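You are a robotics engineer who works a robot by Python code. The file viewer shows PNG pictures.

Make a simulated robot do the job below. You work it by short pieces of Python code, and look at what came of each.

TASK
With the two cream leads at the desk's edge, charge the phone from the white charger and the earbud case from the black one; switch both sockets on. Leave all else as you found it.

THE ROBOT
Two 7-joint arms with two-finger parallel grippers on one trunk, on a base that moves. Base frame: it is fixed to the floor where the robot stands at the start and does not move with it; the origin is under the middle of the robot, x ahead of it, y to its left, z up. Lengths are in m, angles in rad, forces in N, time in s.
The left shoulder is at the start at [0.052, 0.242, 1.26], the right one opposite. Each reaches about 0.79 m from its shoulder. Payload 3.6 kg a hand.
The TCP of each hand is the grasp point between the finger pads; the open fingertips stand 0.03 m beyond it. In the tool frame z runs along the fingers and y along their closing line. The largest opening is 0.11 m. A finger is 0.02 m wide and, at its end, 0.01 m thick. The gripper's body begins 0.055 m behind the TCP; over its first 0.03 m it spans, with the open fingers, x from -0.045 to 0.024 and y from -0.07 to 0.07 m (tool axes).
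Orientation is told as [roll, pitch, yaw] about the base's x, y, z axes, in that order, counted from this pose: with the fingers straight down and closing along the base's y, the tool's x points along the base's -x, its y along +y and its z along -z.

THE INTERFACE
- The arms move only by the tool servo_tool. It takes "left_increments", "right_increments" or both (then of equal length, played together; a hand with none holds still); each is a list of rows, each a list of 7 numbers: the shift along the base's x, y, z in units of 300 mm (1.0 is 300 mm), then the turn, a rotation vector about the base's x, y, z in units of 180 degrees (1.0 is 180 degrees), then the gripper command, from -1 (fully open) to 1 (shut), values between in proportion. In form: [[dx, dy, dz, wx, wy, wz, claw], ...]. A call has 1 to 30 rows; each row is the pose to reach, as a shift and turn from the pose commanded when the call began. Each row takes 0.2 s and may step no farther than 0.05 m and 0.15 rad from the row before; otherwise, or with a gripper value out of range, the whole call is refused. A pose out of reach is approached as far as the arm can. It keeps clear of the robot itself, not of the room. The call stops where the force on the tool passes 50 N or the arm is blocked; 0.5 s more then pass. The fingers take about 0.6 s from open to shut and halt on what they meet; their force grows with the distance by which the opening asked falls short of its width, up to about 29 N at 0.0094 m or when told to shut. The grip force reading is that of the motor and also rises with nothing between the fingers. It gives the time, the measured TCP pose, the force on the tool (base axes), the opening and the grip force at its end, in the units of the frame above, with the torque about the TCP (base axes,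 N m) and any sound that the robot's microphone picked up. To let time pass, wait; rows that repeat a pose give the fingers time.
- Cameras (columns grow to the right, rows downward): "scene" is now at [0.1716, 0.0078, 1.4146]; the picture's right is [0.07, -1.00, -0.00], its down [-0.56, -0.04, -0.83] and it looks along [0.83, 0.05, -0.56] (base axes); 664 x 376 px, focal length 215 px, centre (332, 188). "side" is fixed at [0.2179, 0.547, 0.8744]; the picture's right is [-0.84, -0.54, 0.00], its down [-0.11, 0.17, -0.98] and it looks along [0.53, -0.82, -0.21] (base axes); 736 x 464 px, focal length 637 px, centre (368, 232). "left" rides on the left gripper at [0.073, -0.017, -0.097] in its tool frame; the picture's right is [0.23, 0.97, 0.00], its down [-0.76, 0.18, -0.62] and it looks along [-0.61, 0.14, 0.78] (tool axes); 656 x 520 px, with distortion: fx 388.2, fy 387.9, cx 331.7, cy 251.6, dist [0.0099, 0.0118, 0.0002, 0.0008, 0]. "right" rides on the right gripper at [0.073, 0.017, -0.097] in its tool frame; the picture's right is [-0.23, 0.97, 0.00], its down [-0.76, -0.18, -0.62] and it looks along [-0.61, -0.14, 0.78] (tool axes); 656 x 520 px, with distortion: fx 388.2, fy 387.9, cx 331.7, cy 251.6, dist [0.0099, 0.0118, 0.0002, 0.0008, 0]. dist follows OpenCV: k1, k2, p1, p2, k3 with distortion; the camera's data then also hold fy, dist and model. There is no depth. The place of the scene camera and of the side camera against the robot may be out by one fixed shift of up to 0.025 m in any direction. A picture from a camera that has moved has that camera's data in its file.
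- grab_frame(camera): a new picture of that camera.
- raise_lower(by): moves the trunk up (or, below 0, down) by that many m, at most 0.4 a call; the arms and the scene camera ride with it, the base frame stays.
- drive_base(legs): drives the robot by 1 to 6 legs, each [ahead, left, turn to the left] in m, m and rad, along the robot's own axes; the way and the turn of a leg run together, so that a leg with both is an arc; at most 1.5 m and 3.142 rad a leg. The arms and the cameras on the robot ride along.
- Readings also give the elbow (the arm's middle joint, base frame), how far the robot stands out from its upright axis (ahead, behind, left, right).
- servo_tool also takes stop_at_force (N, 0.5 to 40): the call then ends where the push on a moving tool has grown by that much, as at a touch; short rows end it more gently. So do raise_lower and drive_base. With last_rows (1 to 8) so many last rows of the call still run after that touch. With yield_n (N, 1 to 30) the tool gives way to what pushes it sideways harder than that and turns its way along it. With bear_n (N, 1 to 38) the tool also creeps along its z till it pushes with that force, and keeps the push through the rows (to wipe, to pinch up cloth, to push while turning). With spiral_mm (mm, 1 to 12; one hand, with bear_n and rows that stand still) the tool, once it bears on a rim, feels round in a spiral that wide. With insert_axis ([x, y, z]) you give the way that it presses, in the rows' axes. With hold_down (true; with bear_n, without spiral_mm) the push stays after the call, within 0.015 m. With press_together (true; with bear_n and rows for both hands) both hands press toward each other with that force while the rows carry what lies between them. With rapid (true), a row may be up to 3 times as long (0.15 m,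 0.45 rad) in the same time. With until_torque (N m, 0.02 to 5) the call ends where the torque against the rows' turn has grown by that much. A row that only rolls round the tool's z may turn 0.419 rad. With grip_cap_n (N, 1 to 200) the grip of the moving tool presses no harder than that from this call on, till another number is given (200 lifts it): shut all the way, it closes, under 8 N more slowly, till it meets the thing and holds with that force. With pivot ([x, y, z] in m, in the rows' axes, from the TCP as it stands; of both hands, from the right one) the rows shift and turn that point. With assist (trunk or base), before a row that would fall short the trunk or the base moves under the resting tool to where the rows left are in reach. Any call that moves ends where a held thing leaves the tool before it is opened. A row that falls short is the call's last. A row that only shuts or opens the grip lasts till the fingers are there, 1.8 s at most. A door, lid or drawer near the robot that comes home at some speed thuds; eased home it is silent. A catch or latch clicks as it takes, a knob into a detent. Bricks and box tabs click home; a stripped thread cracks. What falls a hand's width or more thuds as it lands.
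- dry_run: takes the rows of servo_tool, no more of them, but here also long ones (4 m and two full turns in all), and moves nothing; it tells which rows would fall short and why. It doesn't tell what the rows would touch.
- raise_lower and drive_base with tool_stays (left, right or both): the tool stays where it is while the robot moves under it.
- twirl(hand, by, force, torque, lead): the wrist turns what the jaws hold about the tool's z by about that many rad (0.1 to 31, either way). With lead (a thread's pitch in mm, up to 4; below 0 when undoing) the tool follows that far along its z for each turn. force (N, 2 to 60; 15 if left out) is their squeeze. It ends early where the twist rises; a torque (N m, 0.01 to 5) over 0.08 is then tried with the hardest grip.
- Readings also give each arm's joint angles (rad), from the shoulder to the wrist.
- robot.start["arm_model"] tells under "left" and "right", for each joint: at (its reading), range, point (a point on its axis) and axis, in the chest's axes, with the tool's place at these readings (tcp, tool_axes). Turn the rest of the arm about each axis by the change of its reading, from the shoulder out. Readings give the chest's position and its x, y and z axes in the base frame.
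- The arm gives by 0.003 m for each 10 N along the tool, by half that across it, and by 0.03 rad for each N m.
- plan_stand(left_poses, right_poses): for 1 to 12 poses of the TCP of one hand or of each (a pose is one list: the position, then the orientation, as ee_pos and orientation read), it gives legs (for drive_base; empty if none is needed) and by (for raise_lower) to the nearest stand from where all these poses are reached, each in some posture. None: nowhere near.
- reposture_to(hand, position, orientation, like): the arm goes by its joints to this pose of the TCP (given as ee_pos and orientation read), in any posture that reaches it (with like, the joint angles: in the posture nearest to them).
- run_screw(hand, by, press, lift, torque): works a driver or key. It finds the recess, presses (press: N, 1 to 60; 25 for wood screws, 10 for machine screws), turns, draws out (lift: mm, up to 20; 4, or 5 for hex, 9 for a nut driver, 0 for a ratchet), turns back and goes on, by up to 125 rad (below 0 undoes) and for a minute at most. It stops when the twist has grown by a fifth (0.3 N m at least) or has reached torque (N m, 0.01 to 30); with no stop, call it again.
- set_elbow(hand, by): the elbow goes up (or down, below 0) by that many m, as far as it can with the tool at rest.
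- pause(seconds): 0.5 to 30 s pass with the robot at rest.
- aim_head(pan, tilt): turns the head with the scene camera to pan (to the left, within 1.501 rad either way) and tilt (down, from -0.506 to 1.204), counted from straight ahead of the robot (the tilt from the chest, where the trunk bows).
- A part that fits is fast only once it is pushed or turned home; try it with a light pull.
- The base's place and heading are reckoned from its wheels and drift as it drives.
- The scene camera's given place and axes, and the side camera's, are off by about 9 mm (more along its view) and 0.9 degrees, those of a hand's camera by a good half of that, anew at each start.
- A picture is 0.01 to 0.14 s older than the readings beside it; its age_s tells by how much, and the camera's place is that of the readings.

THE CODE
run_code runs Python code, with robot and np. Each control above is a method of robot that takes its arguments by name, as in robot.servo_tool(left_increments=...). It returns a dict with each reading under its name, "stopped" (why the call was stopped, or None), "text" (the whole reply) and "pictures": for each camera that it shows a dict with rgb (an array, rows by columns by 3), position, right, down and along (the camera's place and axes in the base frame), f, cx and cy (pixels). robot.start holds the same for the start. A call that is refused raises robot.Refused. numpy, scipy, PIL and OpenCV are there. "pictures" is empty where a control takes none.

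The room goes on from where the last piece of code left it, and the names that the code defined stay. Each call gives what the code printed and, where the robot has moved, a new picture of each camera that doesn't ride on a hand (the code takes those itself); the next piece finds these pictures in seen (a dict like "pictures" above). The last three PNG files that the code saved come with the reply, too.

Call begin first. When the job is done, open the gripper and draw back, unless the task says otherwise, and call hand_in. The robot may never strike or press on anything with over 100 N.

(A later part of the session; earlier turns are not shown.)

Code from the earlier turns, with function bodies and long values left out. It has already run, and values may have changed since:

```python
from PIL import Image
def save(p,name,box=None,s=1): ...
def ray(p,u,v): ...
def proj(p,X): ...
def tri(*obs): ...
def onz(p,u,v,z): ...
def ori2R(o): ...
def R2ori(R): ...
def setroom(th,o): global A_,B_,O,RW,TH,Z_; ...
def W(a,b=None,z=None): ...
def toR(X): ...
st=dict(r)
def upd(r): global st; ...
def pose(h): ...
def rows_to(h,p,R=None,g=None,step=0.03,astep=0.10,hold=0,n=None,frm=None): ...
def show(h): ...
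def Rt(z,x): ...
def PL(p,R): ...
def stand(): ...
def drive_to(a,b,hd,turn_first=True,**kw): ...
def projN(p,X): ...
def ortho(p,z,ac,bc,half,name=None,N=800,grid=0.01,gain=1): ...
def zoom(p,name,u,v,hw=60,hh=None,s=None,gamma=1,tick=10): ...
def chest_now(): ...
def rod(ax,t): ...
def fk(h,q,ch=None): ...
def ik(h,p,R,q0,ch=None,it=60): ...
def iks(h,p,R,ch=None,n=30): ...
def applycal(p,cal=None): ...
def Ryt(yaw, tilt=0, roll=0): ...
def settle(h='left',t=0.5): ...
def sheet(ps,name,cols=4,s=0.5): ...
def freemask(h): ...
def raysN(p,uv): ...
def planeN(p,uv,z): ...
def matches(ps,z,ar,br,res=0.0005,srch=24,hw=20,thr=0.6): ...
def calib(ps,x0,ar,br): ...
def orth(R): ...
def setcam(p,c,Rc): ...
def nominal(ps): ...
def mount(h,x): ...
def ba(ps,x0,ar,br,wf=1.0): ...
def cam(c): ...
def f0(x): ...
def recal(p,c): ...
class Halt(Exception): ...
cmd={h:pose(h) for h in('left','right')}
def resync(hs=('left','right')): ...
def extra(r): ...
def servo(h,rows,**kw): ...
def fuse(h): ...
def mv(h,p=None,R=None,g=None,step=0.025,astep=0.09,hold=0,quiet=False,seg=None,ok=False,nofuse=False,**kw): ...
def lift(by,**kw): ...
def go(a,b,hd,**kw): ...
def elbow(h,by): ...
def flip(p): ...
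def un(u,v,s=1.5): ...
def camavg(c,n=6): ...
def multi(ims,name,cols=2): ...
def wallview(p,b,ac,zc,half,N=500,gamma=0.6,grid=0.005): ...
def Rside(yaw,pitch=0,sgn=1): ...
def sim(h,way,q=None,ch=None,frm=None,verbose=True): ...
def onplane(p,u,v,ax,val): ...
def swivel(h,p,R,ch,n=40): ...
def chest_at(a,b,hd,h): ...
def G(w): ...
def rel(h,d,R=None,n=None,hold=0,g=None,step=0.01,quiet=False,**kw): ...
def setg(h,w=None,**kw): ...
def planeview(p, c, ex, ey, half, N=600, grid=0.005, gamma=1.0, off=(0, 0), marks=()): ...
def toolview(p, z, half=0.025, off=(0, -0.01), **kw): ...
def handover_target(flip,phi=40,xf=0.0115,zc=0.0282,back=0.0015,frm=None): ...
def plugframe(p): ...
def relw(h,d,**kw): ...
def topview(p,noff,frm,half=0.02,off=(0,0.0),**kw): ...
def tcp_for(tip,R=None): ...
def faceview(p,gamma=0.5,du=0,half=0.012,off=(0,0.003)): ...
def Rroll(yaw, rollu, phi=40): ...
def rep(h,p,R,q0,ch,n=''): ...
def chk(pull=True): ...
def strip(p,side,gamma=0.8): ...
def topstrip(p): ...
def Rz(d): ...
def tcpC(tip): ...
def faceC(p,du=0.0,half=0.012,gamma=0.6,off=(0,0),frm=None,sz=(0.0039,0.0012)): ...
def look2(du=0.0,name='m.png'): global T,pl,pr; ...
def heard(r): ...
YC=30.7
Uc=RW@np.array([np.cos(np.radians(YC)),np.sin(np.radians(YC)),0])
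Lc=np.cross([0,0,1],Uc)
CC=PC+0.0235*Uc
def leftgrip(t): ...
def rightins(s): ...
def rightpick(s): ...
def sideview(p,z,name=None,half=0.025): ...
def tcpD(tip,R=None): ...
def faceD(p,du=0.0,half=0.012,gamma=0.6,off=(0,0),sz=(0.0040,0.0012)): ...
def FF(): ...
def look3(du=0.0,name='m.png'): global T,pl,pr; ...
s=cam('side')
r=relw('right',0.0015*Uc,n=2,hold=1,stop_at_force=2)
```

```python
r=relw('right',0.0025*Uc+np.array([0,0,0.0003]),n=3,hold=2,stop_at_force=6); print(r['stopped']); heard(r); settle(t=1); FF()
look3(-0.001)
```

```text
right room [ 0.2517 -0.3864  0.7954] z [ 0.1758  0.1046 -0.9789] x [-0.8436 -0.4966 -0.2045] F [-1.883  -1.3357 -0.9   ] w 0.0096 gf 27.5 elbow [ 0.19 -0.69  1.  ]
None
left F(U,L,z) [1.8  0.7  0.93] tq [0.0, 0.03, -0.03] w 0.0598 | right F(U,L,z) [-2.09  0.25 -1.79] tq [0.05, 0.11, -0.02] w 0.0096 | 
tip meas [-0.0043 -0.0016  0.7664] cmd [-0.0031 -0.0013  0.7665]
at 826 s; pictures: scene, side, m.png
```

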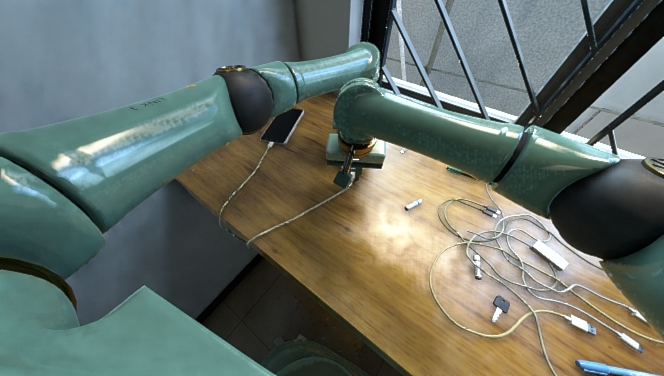

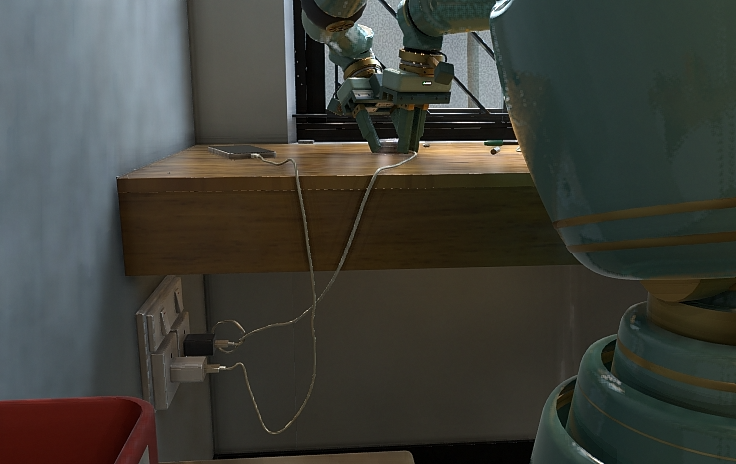

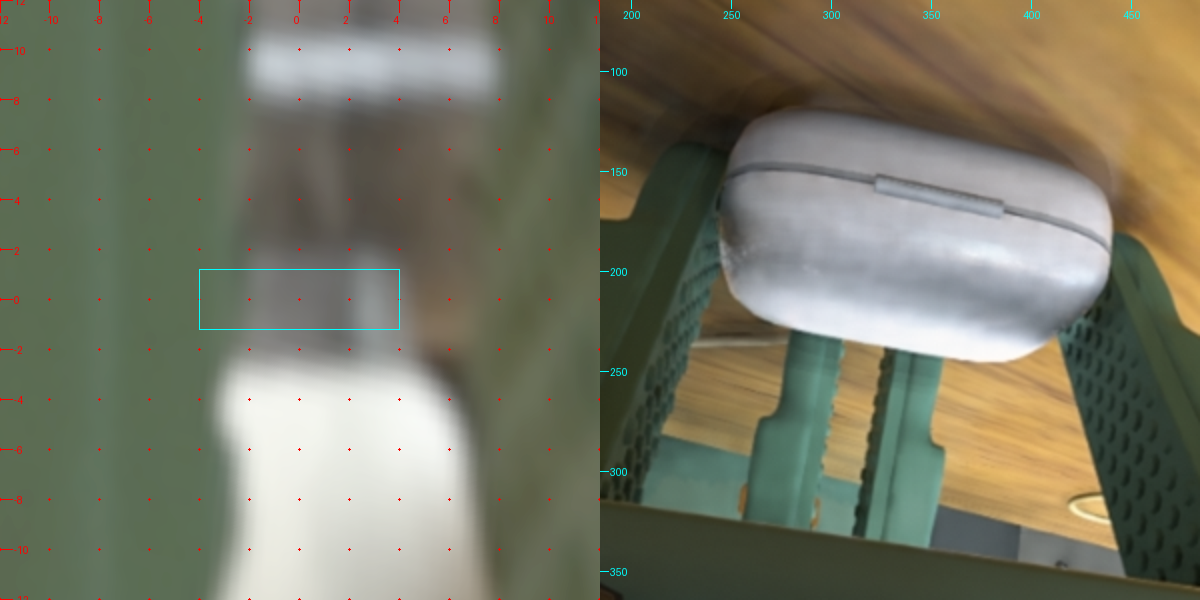

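```python
r=relw('right',np.array([0,0,-0.0007]),n=2,hold=1,quiet=True); settle(t=1); FF()
r=relw('right',0.0015*Uc,n=3,hold=2,stop_at_force=6); print(r['stopped']); heard(r); settle(t=1); FF()
look3(-0.002)
```

```text
left F(U,L,z) [1.94 0.23 0.44] tq [-0.05, -0.04, 0.01] w 0.0598 | right F(U,L,z) [-2.02  0.26  1.08] tq [0.02, 0.02, -0.02] w 0.0096 | 
right room [ 0.2524 -0.3867  0.7936] z [ 0.1775  0.1056 -0.9784] x [-0.8432 -0.4963 -0.2065] F [-3.7661 -2.6715  2.6   ] w 0.0096 gf 27.6 elbow [ 0.19 -0.69  1.  ]
None
left F(U,L,z) [3.31 0.39 0.17] tq [-0.01, -0.09, 0.0] w 0.0598 | right F(U,L,z) [-3.92 -0.21  1.61] tq [-0.02, 0.03, 0.01] w 0.0096 | 
tip meas [-0.0029 -0.0011  0.7652] cmd [-0.0016 -0.0013  0.7658]
at 830 s; pictures: scene, side, m.png
```

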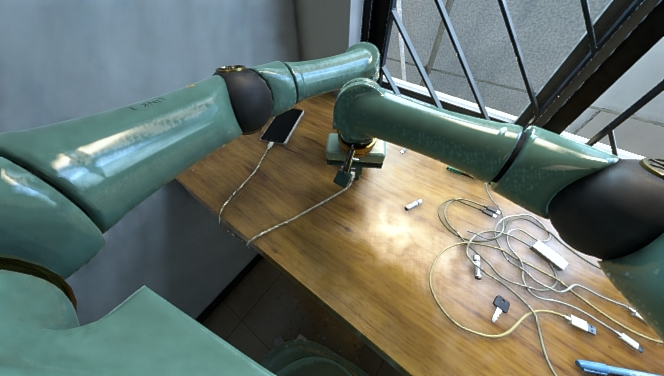

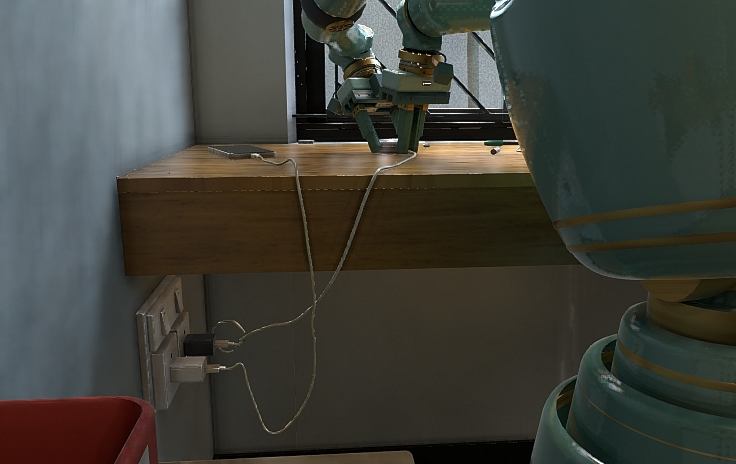

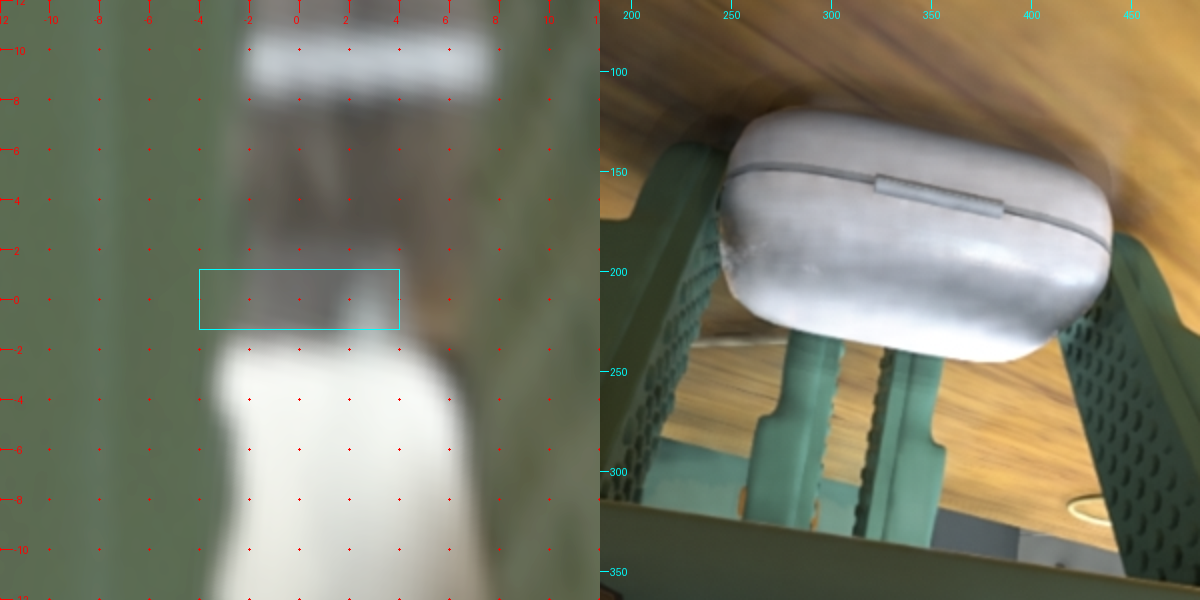

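```python
r=relw('right',0.003*Uc+np.array([0,0,0.0003]),n=4,hold=2,stop_at_force=8); print(r['stopped']); heard(r); r=settle(t=1); heard(r); FF()
look3(-0.003)
```

```text
right room [ 0.255  -0.3845  0.794 ] z [ 0.173   0.1016 -0.9797] x [-0.8423 -0.5003 -0.2006] F [-4.6086 -3.7895  0.3   ] w 0.0096 gf 27.6 elbow [ 0.19 -0.69  1.  ]
None
left F(U,L,z) [ 6.34  0.28 -0.12] tq [-0.06, -0.16, 0.0] w 0.0598 | right F(U,L,z) [-6.49  0.15 -0.16] tq [0.06, 0.18, -0.02] w 0.0096 | 
tip meas [ 0.0004 -0.0006  0.7656] cmd [ 0.0014 -0.0013  0.7661]
at 833 s; pictures: scene, side, m.png
```

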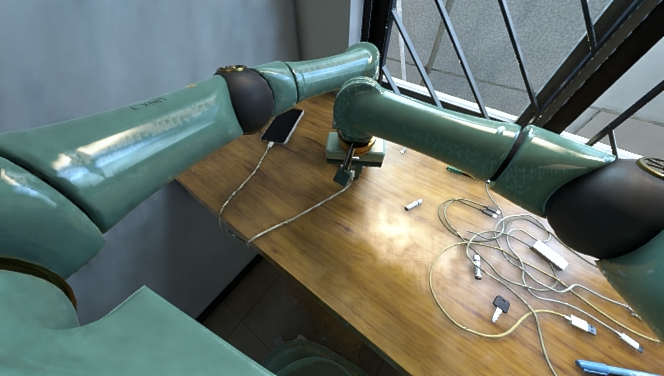

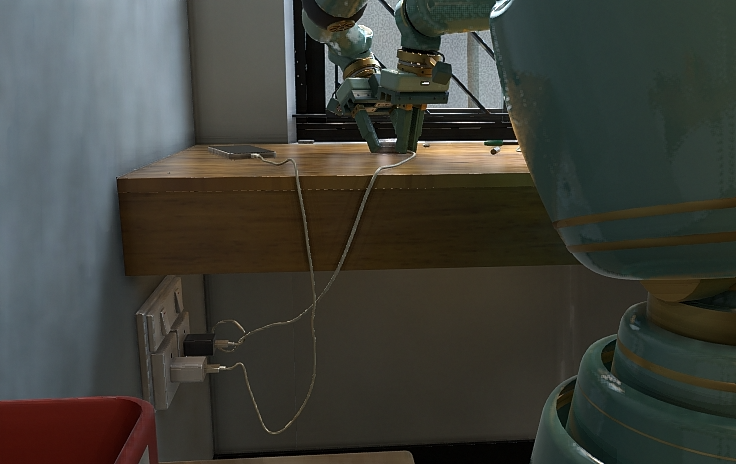

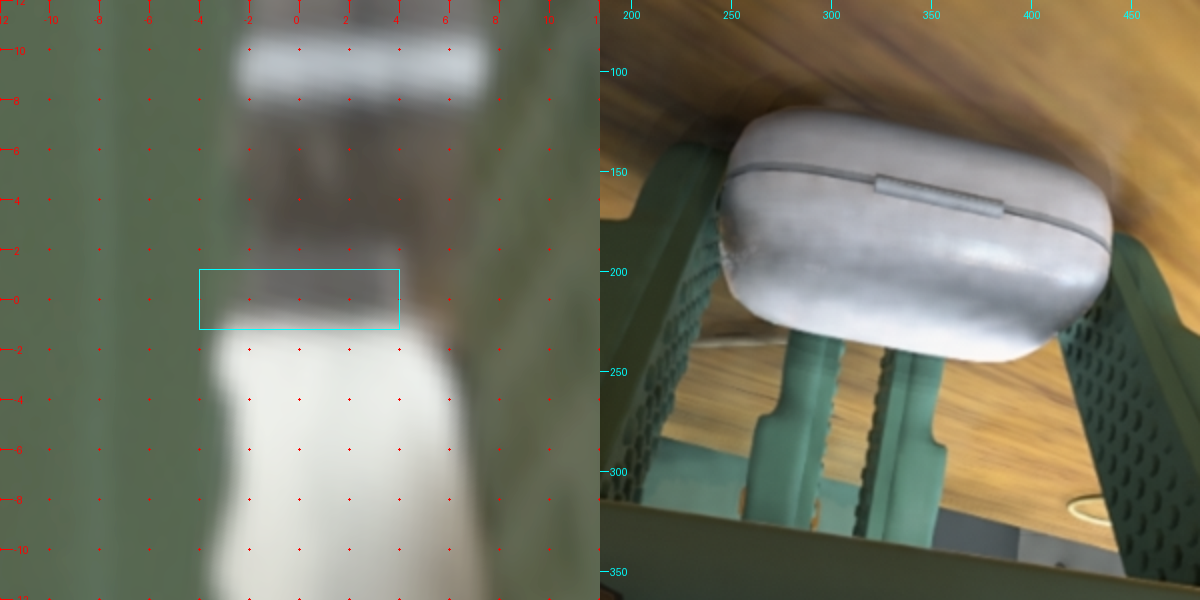

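```python
for i in range(4):
    r=relw('right',0.0025*Uc,n=3,hold=2,stop_at_force=8); print(r['stopped']); heard(r); t=r['text']; r=settle(t=0.7); heard(r); t+=r['text']; FF()
    F=np.array(st['right_mean force'])
    if 'snap' in t or -F@Uc>13 or abs(F[2])>3 or abs(F@Lc)>3: break
look3(-0.0055)
```

```text
right room [ 0.2568 -0.3822  0.7945] z [ 0.1679  0.1007 -0.9807] x [-0.8436 -0.5    -0.1957] F [-8.4315 -5.0409  0.6   ] w 0.0096 gf 27.3 elbow [ 0.19 -0.69  1.  ]
None
left F(U,L,z) [ 9.4  -0.05 -0.21] tq [-0.05, -0.27, 0.01] w 0.0598 | right F(U,L,z) [-9.99  0.46  0.64] tq [0.11, 0.27, 0.01] w 0.0096 | 
  >> heard: snap
right room [ 0.2577 -0.3824  0.7944] z [ 0.1716  0.102  -0.9799] x [-0.8449 -0.4962 -0.1996] F [-7.5496 -4.2029  0.6   ] w 0.0096 gf 27.6 elbow [ 0.19 -0.69  1.  ]
None
>> heard: snap
left F(U,L,z) [ 8.16 -0.08  0.24] tq [-0.05, -0.18, 0.04] w 0.0598 | right F(U,L,z) [-8.49  0.4  -0.12] tq [0.11, 0.22, 0.0] w 0.0096 | 
tip meas [ 0.0033 -0.0002  0.7653] cmd [ 0.0064 -0.0013  0.7661]
at 837 s; pictures: scene, side, m.png
```

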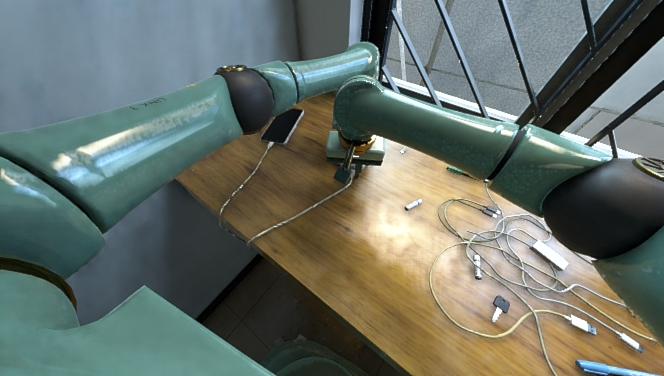

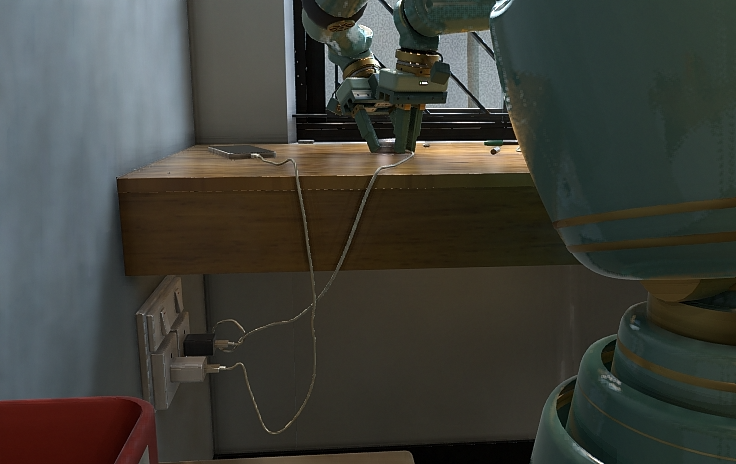

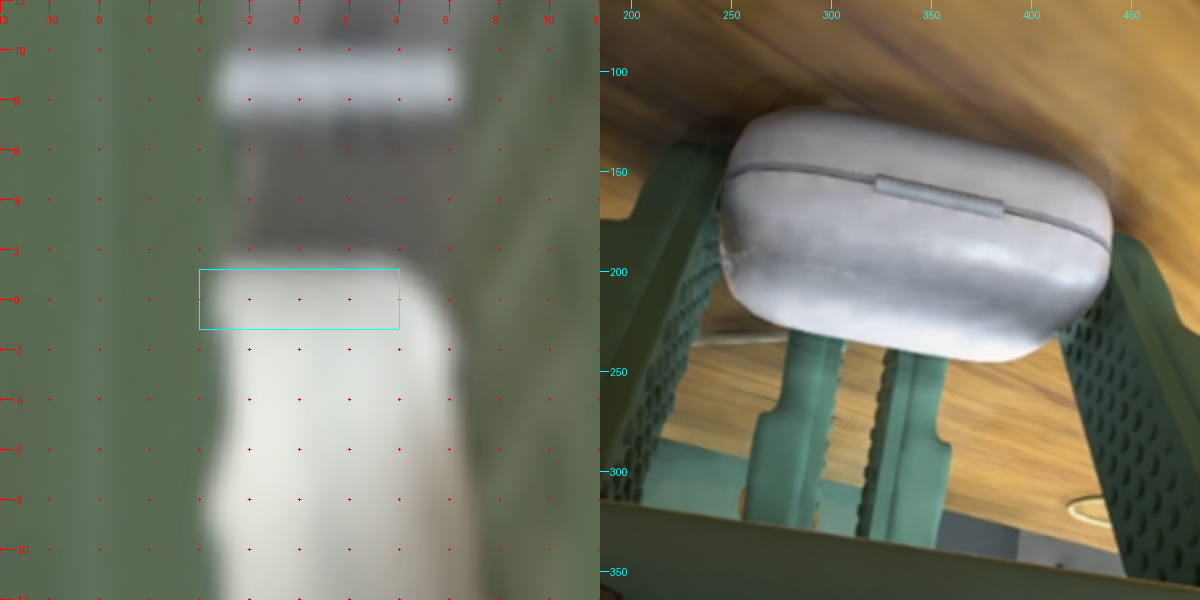

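```python
r=relw('right',0.001*Uc,n=2,hold=2,stop_at_force=5,quiet=True); heard(r); r=settle(t=0.7); FF()
r=relw('right',-0.005*Uc,n=4,hold=2,quiet=True); heard(r); r=settle(t=0.7); FF()
for i in range(4):
    F=np.array(st['right_mean force'])
    if F@Uc>1.2: break
    r=relw('right',-0.001*Uc,n=2,hold=2,quiet=True); heard(r); r=settle(t=0.7); FF()
look3(-0.0055)
```

```text
left F(U,L,z) [ 8.53  0.58 -0.21] tq [-0.08, -0.2, -0.02] w 0.0598 | right F(U,L,z) [-8.84 -0.26  0.31] tq [0.08, 0.24, 0.0] w 0.0096 | 
left F(U,L,z) [ 0.25  1.49 -0.05] tq [0.09, -0.01, -0.05] w 0.0598 | right F(U,L,z) [-0.31 -1.37 -0.39] tq [-0.04, 0.03, -0.09] w 0.0096 | 
left F(U,L,z) [-2.58  1.56  0.73] tq [0.08, 0.06, -0.09] w 0.0598 | right F(U,L,z) [ 1.96 -1.08 -1.2 ] tq [-0.05, -0.03, -0.04] w 0.0096 | 
tip meas [ 0.0017 -0.0011  0.7658] cmd [ 0.0014 -0.0013  0.7661]
at 842 s; pictures: scene, side, m.png
```

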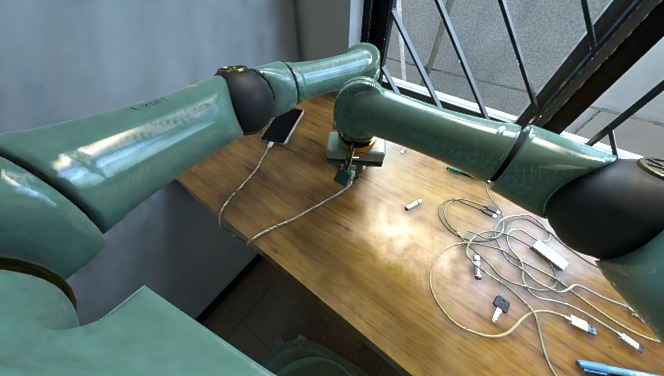

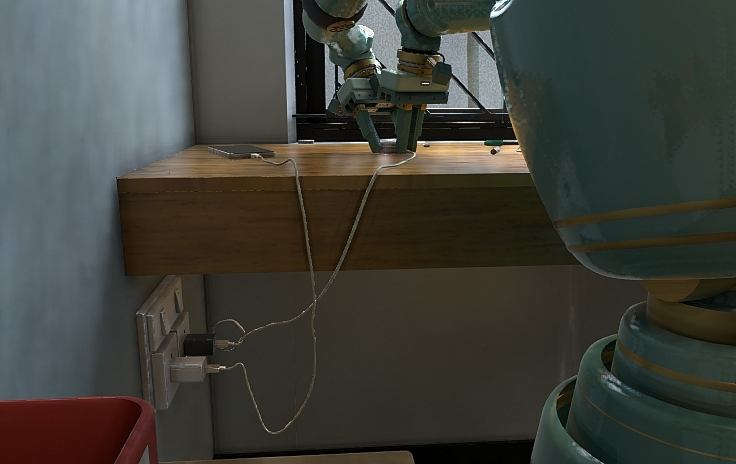

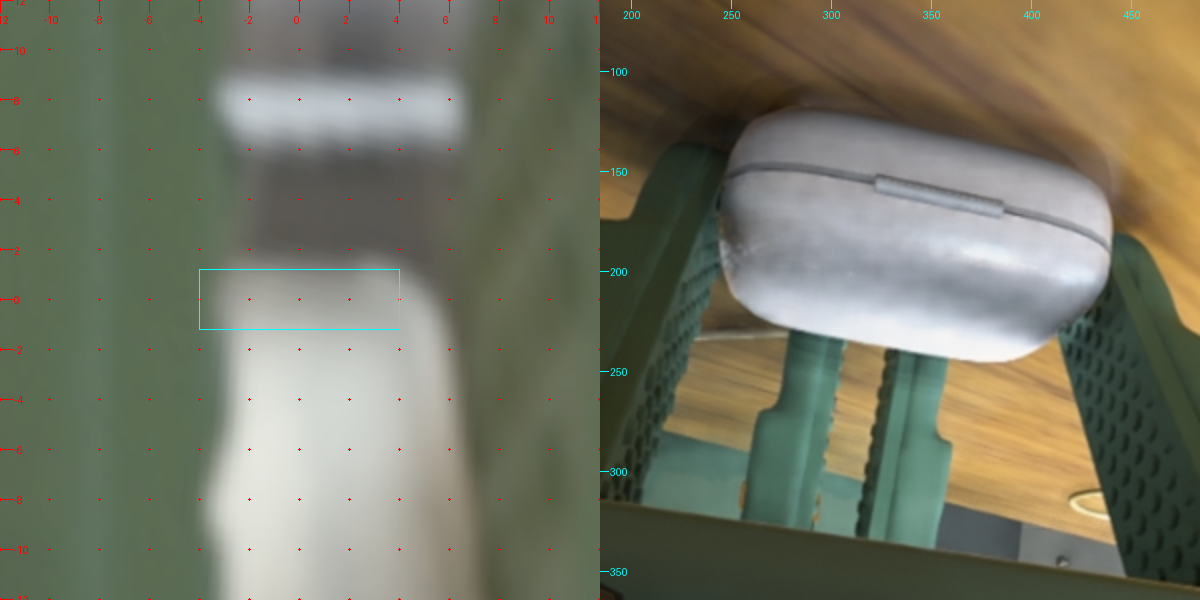

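```python
r=relw('right',0.006*Uc,n=4,hold=2,quiet=True); heard(r); r=settle(t=0.7); FF()
r=relw('right',0.001*Uc,n=2,hold=2,quiet=True); heard(r); r=settle(t=0.7); FF()
r=relw('right',0.001*Uc,n=2,hold=2,quiet=True); heard(r); r=settle(t=0.7); FF()
look3(-0.0055)
```

```text
left F(U,L,z) [7.85 1.91 0.17] tq [-0.02, -0.19, -0.06] w 0.0598 | right F(U,L,z) [-8.07 -1.34  0.05] tq [0.05, 0.21, -0.05] w 0.0096 | 
left F(U,L,z) [9.71 2.05 0.06] tq [-0.09, -0.25, -0.05] w 0.0598 | right F(U,L,z) [-10.03  -1.83   0.24] tq [0.04, 0.29, -0.06] w 0.0096 | 
left F(U,L,z) [11.07  2.15 -0.25] tq [-0.11, -0.33, -0.09] w 0.0598 | right F(U,L,z) [-11.82  -1.45   0.74] tq [0.09, 0.33, -0.07] w 0.0096 | 
tip meas [ 0.0066 -0.0004  0.7664] cmd [ 0.0094 -0.0013  0.7661]
at 847 s; pictures: scene, side, m.png
```

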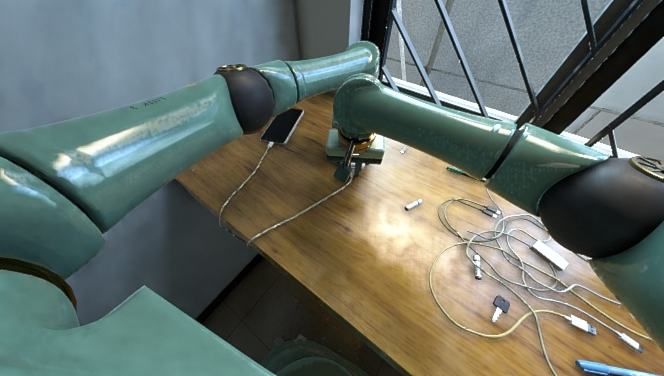

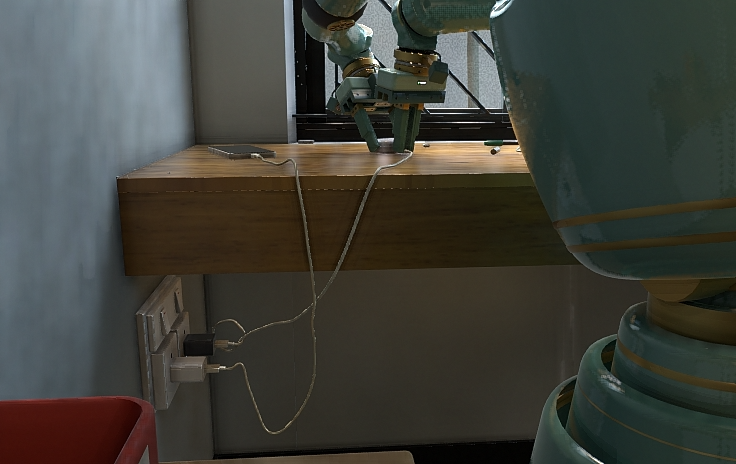

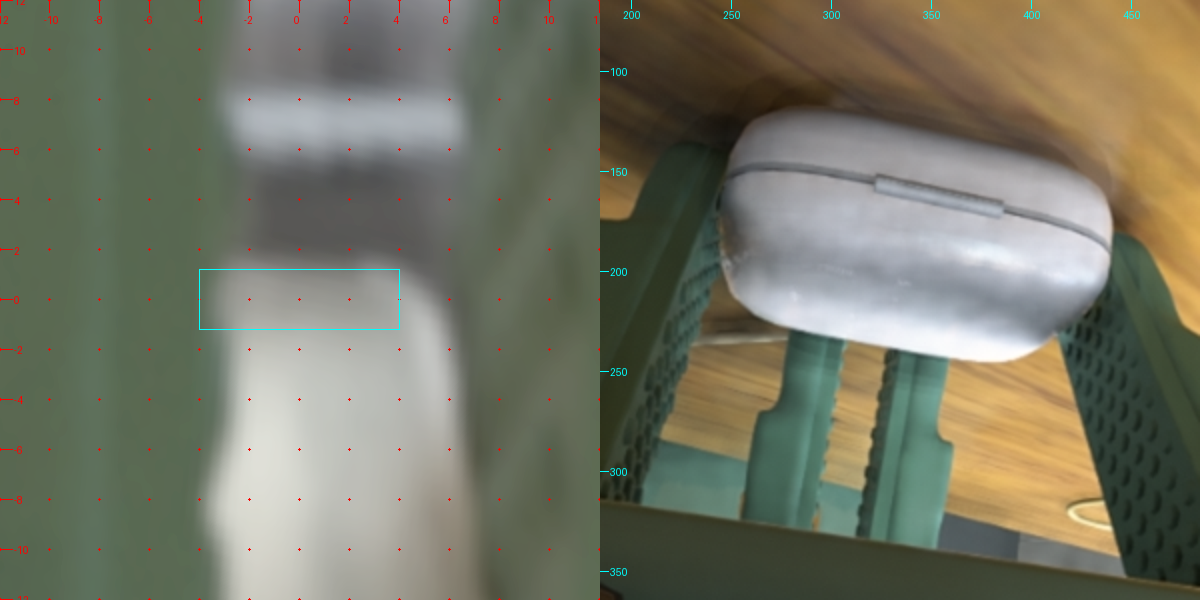

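```python
r=relw('right',-0.0062*Uc-0.0004*Lc,n=4,hold=2,quiet=True); heard(r); r=settle(t=0.7); FF()
r=setg('right',0.022); heard(r); settle(); FF()
pr=camavg('right',4); zoom(pr,'z.png',345,230,hw=70,gamma=0.7)
r=relw('right',-0.012*Uc+np.array([0,0,0.022]),step=0.006,stop_at_force=3); heard(r)
r=relw('right',-0.025*Uc+np.array([0,0,0.02]),step=0.01,stop_at_force=3); heard(r); settle()
pr=camavg('right',4); save(pr,'r.png')
```

```text
left F(U,L,z) [ 2.05 -0.95  0.02] tq [-0.03, -0.04, 0.04] w 0.0598 | right F(U,L,z) [-1.87  1.22 -0.57] tq [0.05, 0.07, 0.03] w 0.0096 | 
right room [ 0.2575 -0.3845  0.793 ] z [ 0.1824  0.1088 -0.9772] x [-0.8416 -0.4965 -0.2124] F [0.3611 0.4792 0.1   ] w 0.0219 gf 0.1 elbow [ 0.19 -0.69  1.  ]
left F(U,L,z) [-0.09 -0.15  0.31] tq [-0.01, 0.02, -0.04] w 0.0598 | right F(U,L,z) [-0.34  0.41  0.06] tq [-0.02, -0.03, 0.02] w 0.0219 | 
right room [ 0.2482 -0.3908  0.8168] z [ 0.1824  0.1088 -0.9772] x [-0.8416 -0.4965 -0.2124] F [-0.1794  0.2604 -0.4   ] w 0.0219 gf 0.1 elbow [ 0.2  -0.7   1.02]
right room [ 0.2257 -0.4036  0.8362] z [ 0.1815  0.1103 -0.9772] x [-0.8421 -0.4957 -0.2124] F [ 0.3819  0.8391 -0.9   ] w 0.0219 gf 0.0 elbow [ 0.2  -0.71  1.03]
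at 854 s; pictures: scene, side, z.png, r.png
```

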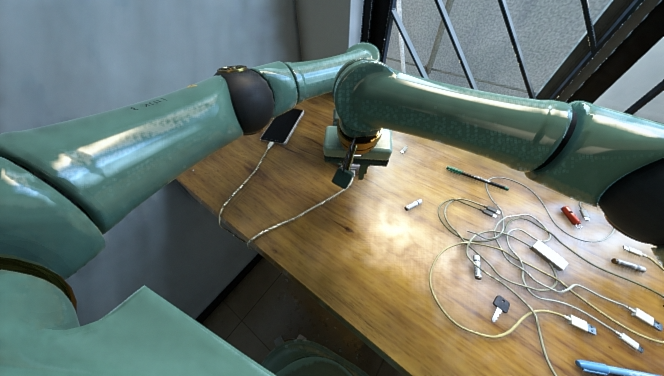

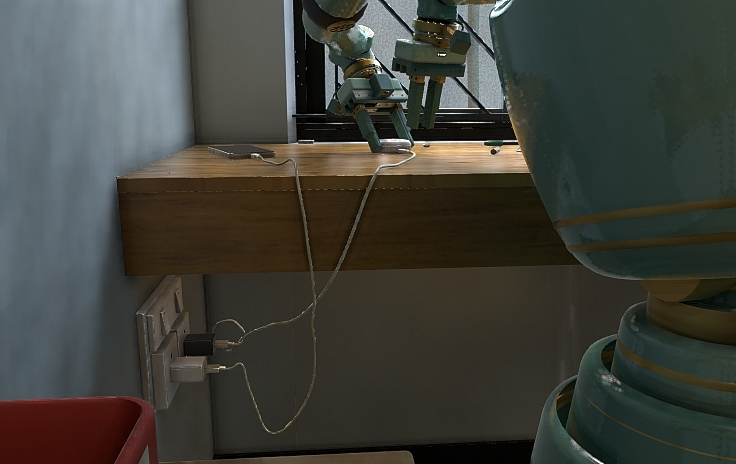

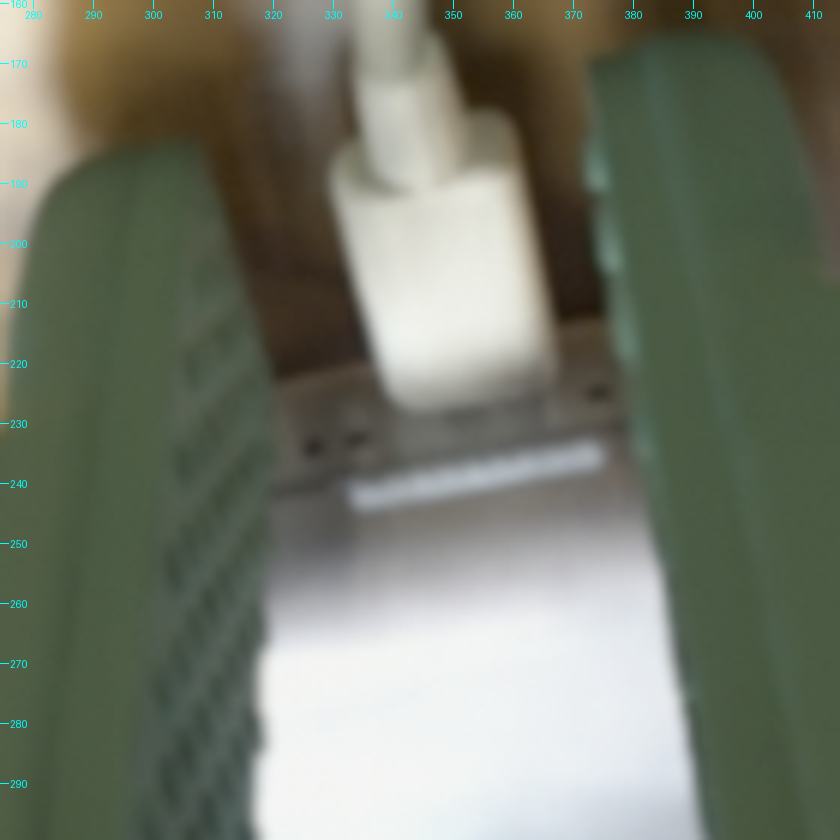

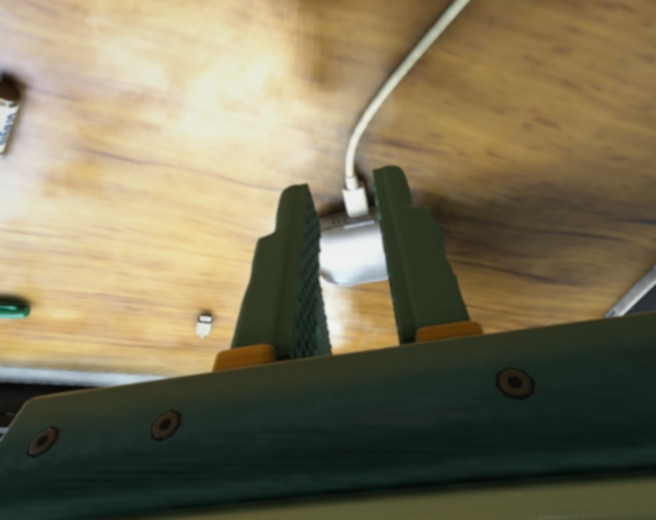

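```python
r=setg('left',0.066); heard(r); settle(t=1.5)
r=setg('left',0.082); heard(r); settle(t=1)
pl=camavg('left',3); a=zoom(pl,None,335,215,hw=150,s=2,tick=50)
mv('left',cmd['left'][0]+[0,0,0.015],Ryt(YC-180,34),step=0.006,astep=0.04,stop_at_force=3)
mv('left',cmd['left'][0]+[0,0,0.03],Ryt(YC-180,28),step=0.01,astep=0.05,stop_at_force=3); settle(t=1)
pl=camavg('left',3); b=planeview(pl,CC,-Lc,Uc,0.06,grid=0.005,gamma=0.9)
multi([a,b],'m.png')
```

```text
left room [ 0.3045 -0.3567  0.7919] z [-0.5086 -0.2989 -0.8074] x [ 0.694   0.4127 -0.59  ] F [ 0.0799 -0.0602  0.3   ] w 0.0657 gf 0.1 elbow [ 0.12 -0.26  0.99]
left room [ 0.3038 -0.3564  0.7918] z [-0.5095 -0.3022 -0.8057] x [ 0.6929  0.4111 -0.5924] F [-0.5799  0.0613  0.4   ] w 0.0816 gf 0.0 elbow [ 0.12 -0.27  0.99]
left room [ 0.305  -0.3554  0.8075] z [-0.483  -0.2828 -0.8287] x [ 0.7106  0.4264 -0.5597] F [0.3403 0.1192 0.8   ] w 0.0816 gf 0.1 elbow [ 0.11 -0.25  1.  ]
left room [ 0.3048 -0.3548  0.8358] z [-0.4078 -0.2402 -0.8809] x [ 0.7581  0.4487 -0.4733] F [-0.2812 -0.5394 -0.8   ] w 0.0816 gf 0.0 elbow [ 0.1  -0.22  1.01]
at 862 s; pictures: scene, side, m.png
```

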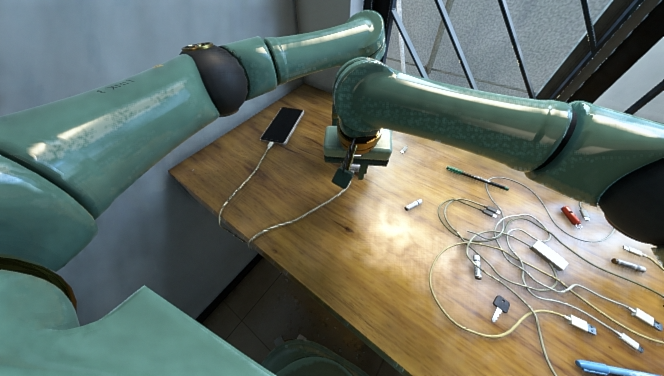

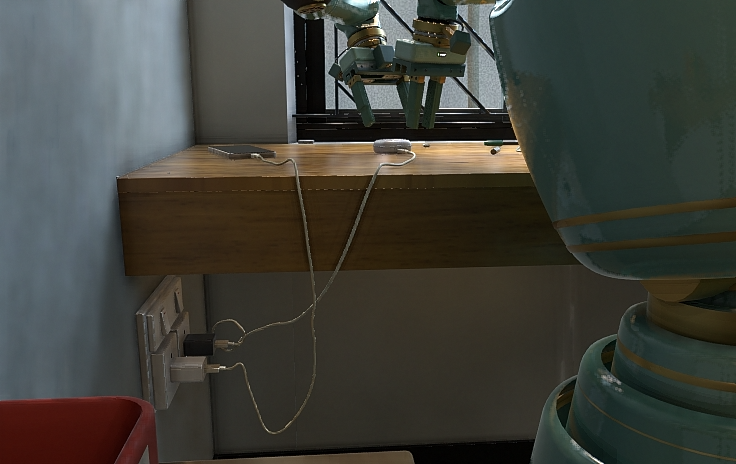

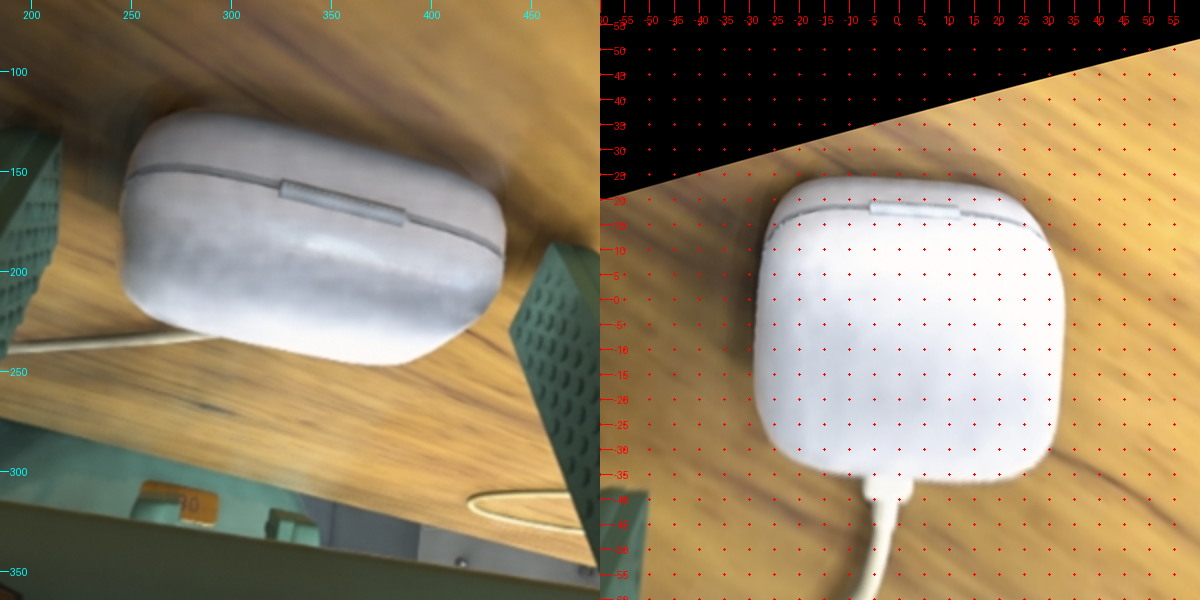

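```python
settle(t=15)
pl=camavg('left',3); c=planeview(pl,CC,-Lc,Uc,0.06,grid=0.005,gamma=0.9)
multi([b,c],'m.png')
print(st['left_joint angles'],st['right_joint angles'])
```

```text
[1.665, 0.342, -1.4, 0.946, 2.639, -2.335, -1.286] [1.733, -0.105, -1.58, 1.428, 1.813, -1.78, 1.752]
at 877 s; pictures: scene, side, m.png
```

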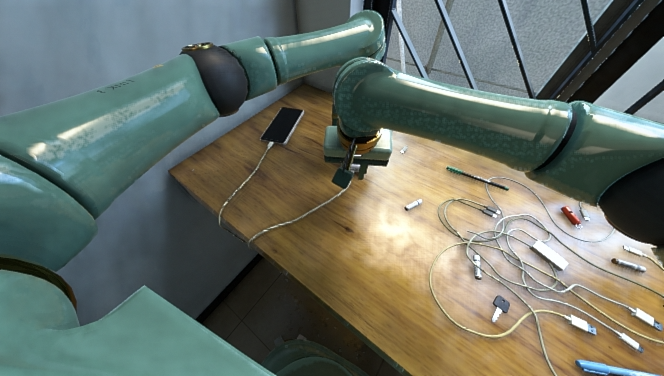

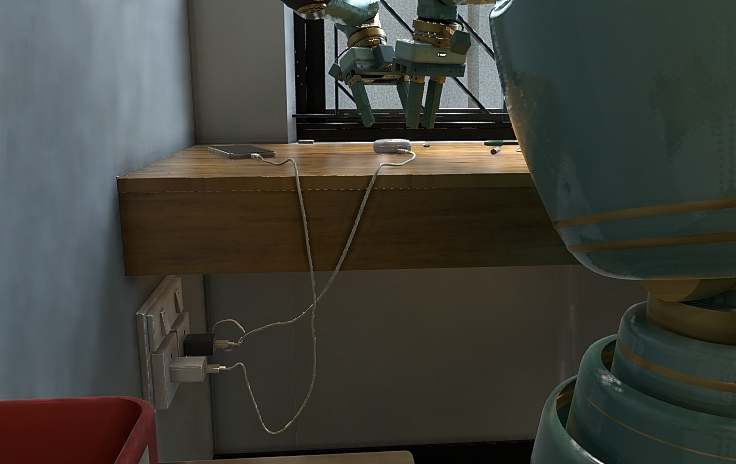

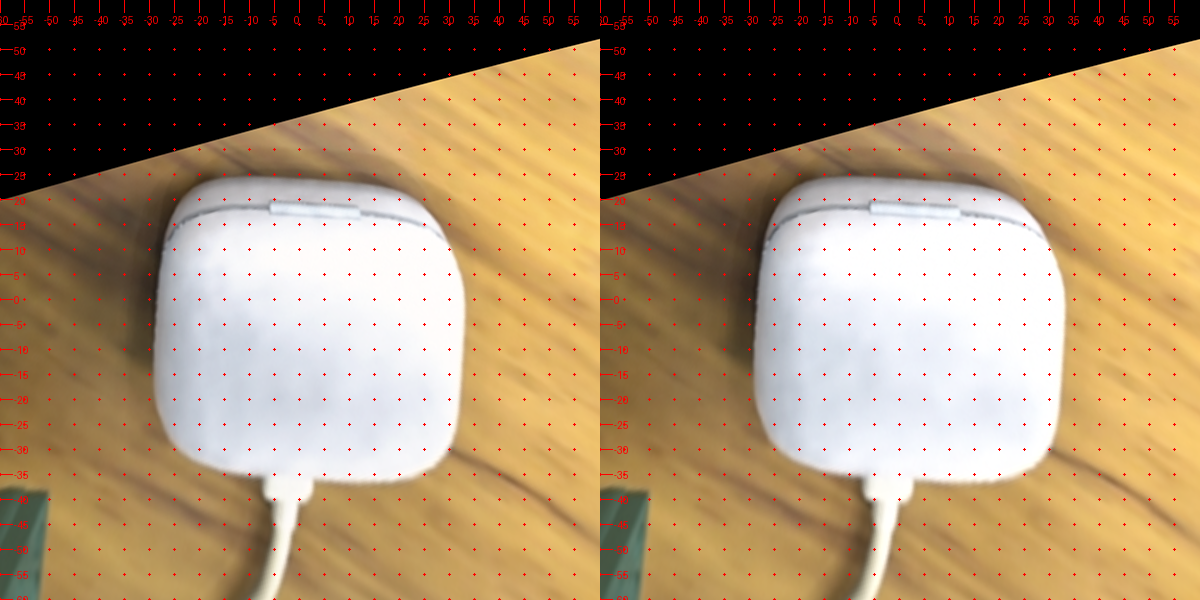

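```python
mv('right',W(0.16,-0.52,0.89),Ryt(20,10),step=0.02)
mv('left',W(0.30,-0.30,0.88),Ryt(-140,10),g=G(0.02),step=0.015,astep=0.07)
print(toR(np.zeros(3)), toR(np.array([0.2179,0.547,0.8744])))
ims=[wallview(globals()[k],-0.016,0.13,0.52,0.1) if False else None for k in ['C1']]
```

```text
right room [ 0.1604 -0.5211  0.8896] z [ 0.1629  0.0586 -0.9849] x [-0.9248 -0.3387 -0.1731] F [ 1.6597 -0.1238 -1.2   ] w 0.0219 gf 0.0 elbow [ 0.23 -0.8   1.1 ]
left room [ 0.3005 -0.2989  0.8792] z [-0.1313 -0.1113 -0.9851] x [ 0.7551  0.6327 -0.1721] F [ 0.5984 -0.7014  0.5   ] w 0.02 gf 0.0 elbow [ 0.06 -0.15  1.04]
[-0.4927 -0.7369  0.    ] [-0.7984 -0.2337  0.8744]
at 882 s; pictures: scene, side
```

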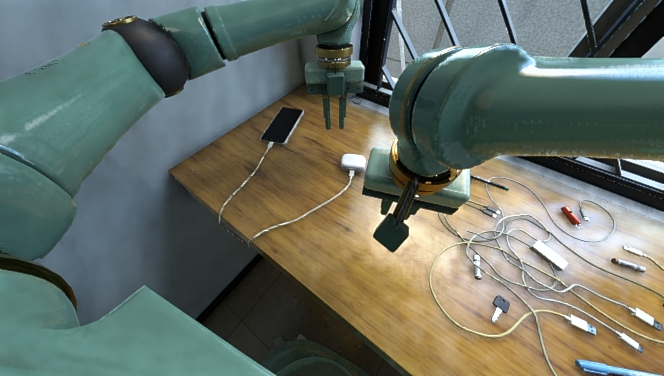

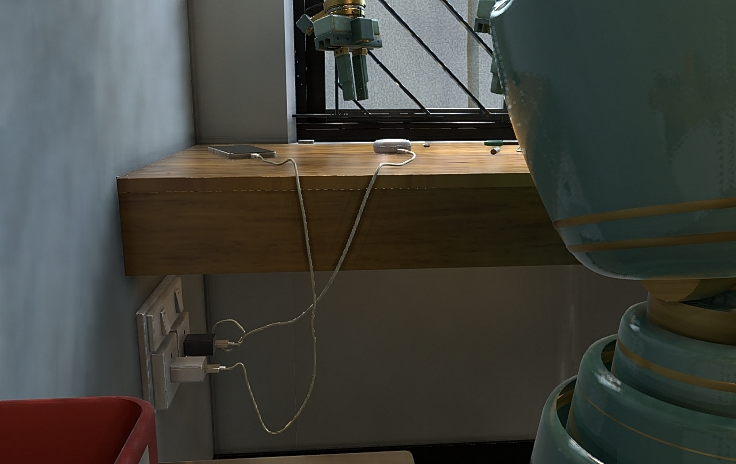

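```python
for k in ['B%d'%i for i in range(1,11)]+['E1','E2','C1','C2','C3','C4','C5']:
    p=globals()[k]; print(k,toR(p['position']).round(2),(RW.T@np.array(p['along'])).round(2),np.round(proj(p,W(0.083,-0.016,0.54))),np.round(proj(p,W(0.176,-0.016,0.54))))
multi([Image.fromarray(globals()[k]['rgb']) for k in ['C1','C3','C4','E1']],'m.png')
s=camavg('side',6); zoom(s,'z.png',185,335,hw=70,gamma=0.6,tick=10)
```

```text
B1 [-0.14 -0.17  0.42] [0.99 0.07 0.15] [499.  67.] [436. 123.]
B2 [-0.08 -0.17  0.42] [0.97 0.17 0.15] [548.  45.] [457. 129.]
B3 [-0.01 -0.17  0.42] [0.97 0.17 0.14] [ 717. -109.] [521.  73.]
B4 [-0.04 -0.16  0.43] [0.97 0.21 0.14] [595.   9.] [475. 124.]
B5 [-0.04 -0.15  0.46] [0.97 0.21 0.14] [526.   7.] [429. 126.]
B6 [ 0.06 -0.14  0.45] [0.97 0.21 0.14] [1260. -676.] [551.  34.]
B7 [-0.04 -0.13  0.44] [0.97 0.21 0.14] [553.  63.] [446. 160.]
B8 [-0.04 -0.13  0.45] [0.97 0.21 0.14] [540.  56.] [436. 157.]
B9 [-0.04 -0.13  0.45] [0.97 0.21 0.14] [539.  61.] [435. 161.]
B10 [ 0.06 -0.13  0.45] [0.97 0.2  0.15] [1257. -581.] [549.  59.]
E1 [-0.09 -0.16  0.42] [0.99 0.07 0.14] [569.  24.] [472. 104.]
E2 [-0.2  -0.18  0.45] [ 0.97 -0.22  0.14] [481. -85.] [430. -19.]
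C1 [-0.16 -0.29  0.55] [ 0.59  0.78 -0.21] [290. 324.] [226. 316.]
C2 [-0.15 -0.28  0.44] [0.56 0.82 0.13] [272. 301.] [209. 274.]
C3 [-0.06 -0.22  0.43] [0.5  0.86 0.13] [274. 356.] [185. 313.]
C4 [-0.07 -0.22  0.43] [0.57 0.77 0.31] [321. 292.] [242. 247.]
C5 [-0.19 -0.28  0.46] [0.67 0.64 0.38] [350. 179.] [298. 155.]
at 882 s; pictures: m.png, z.png
```

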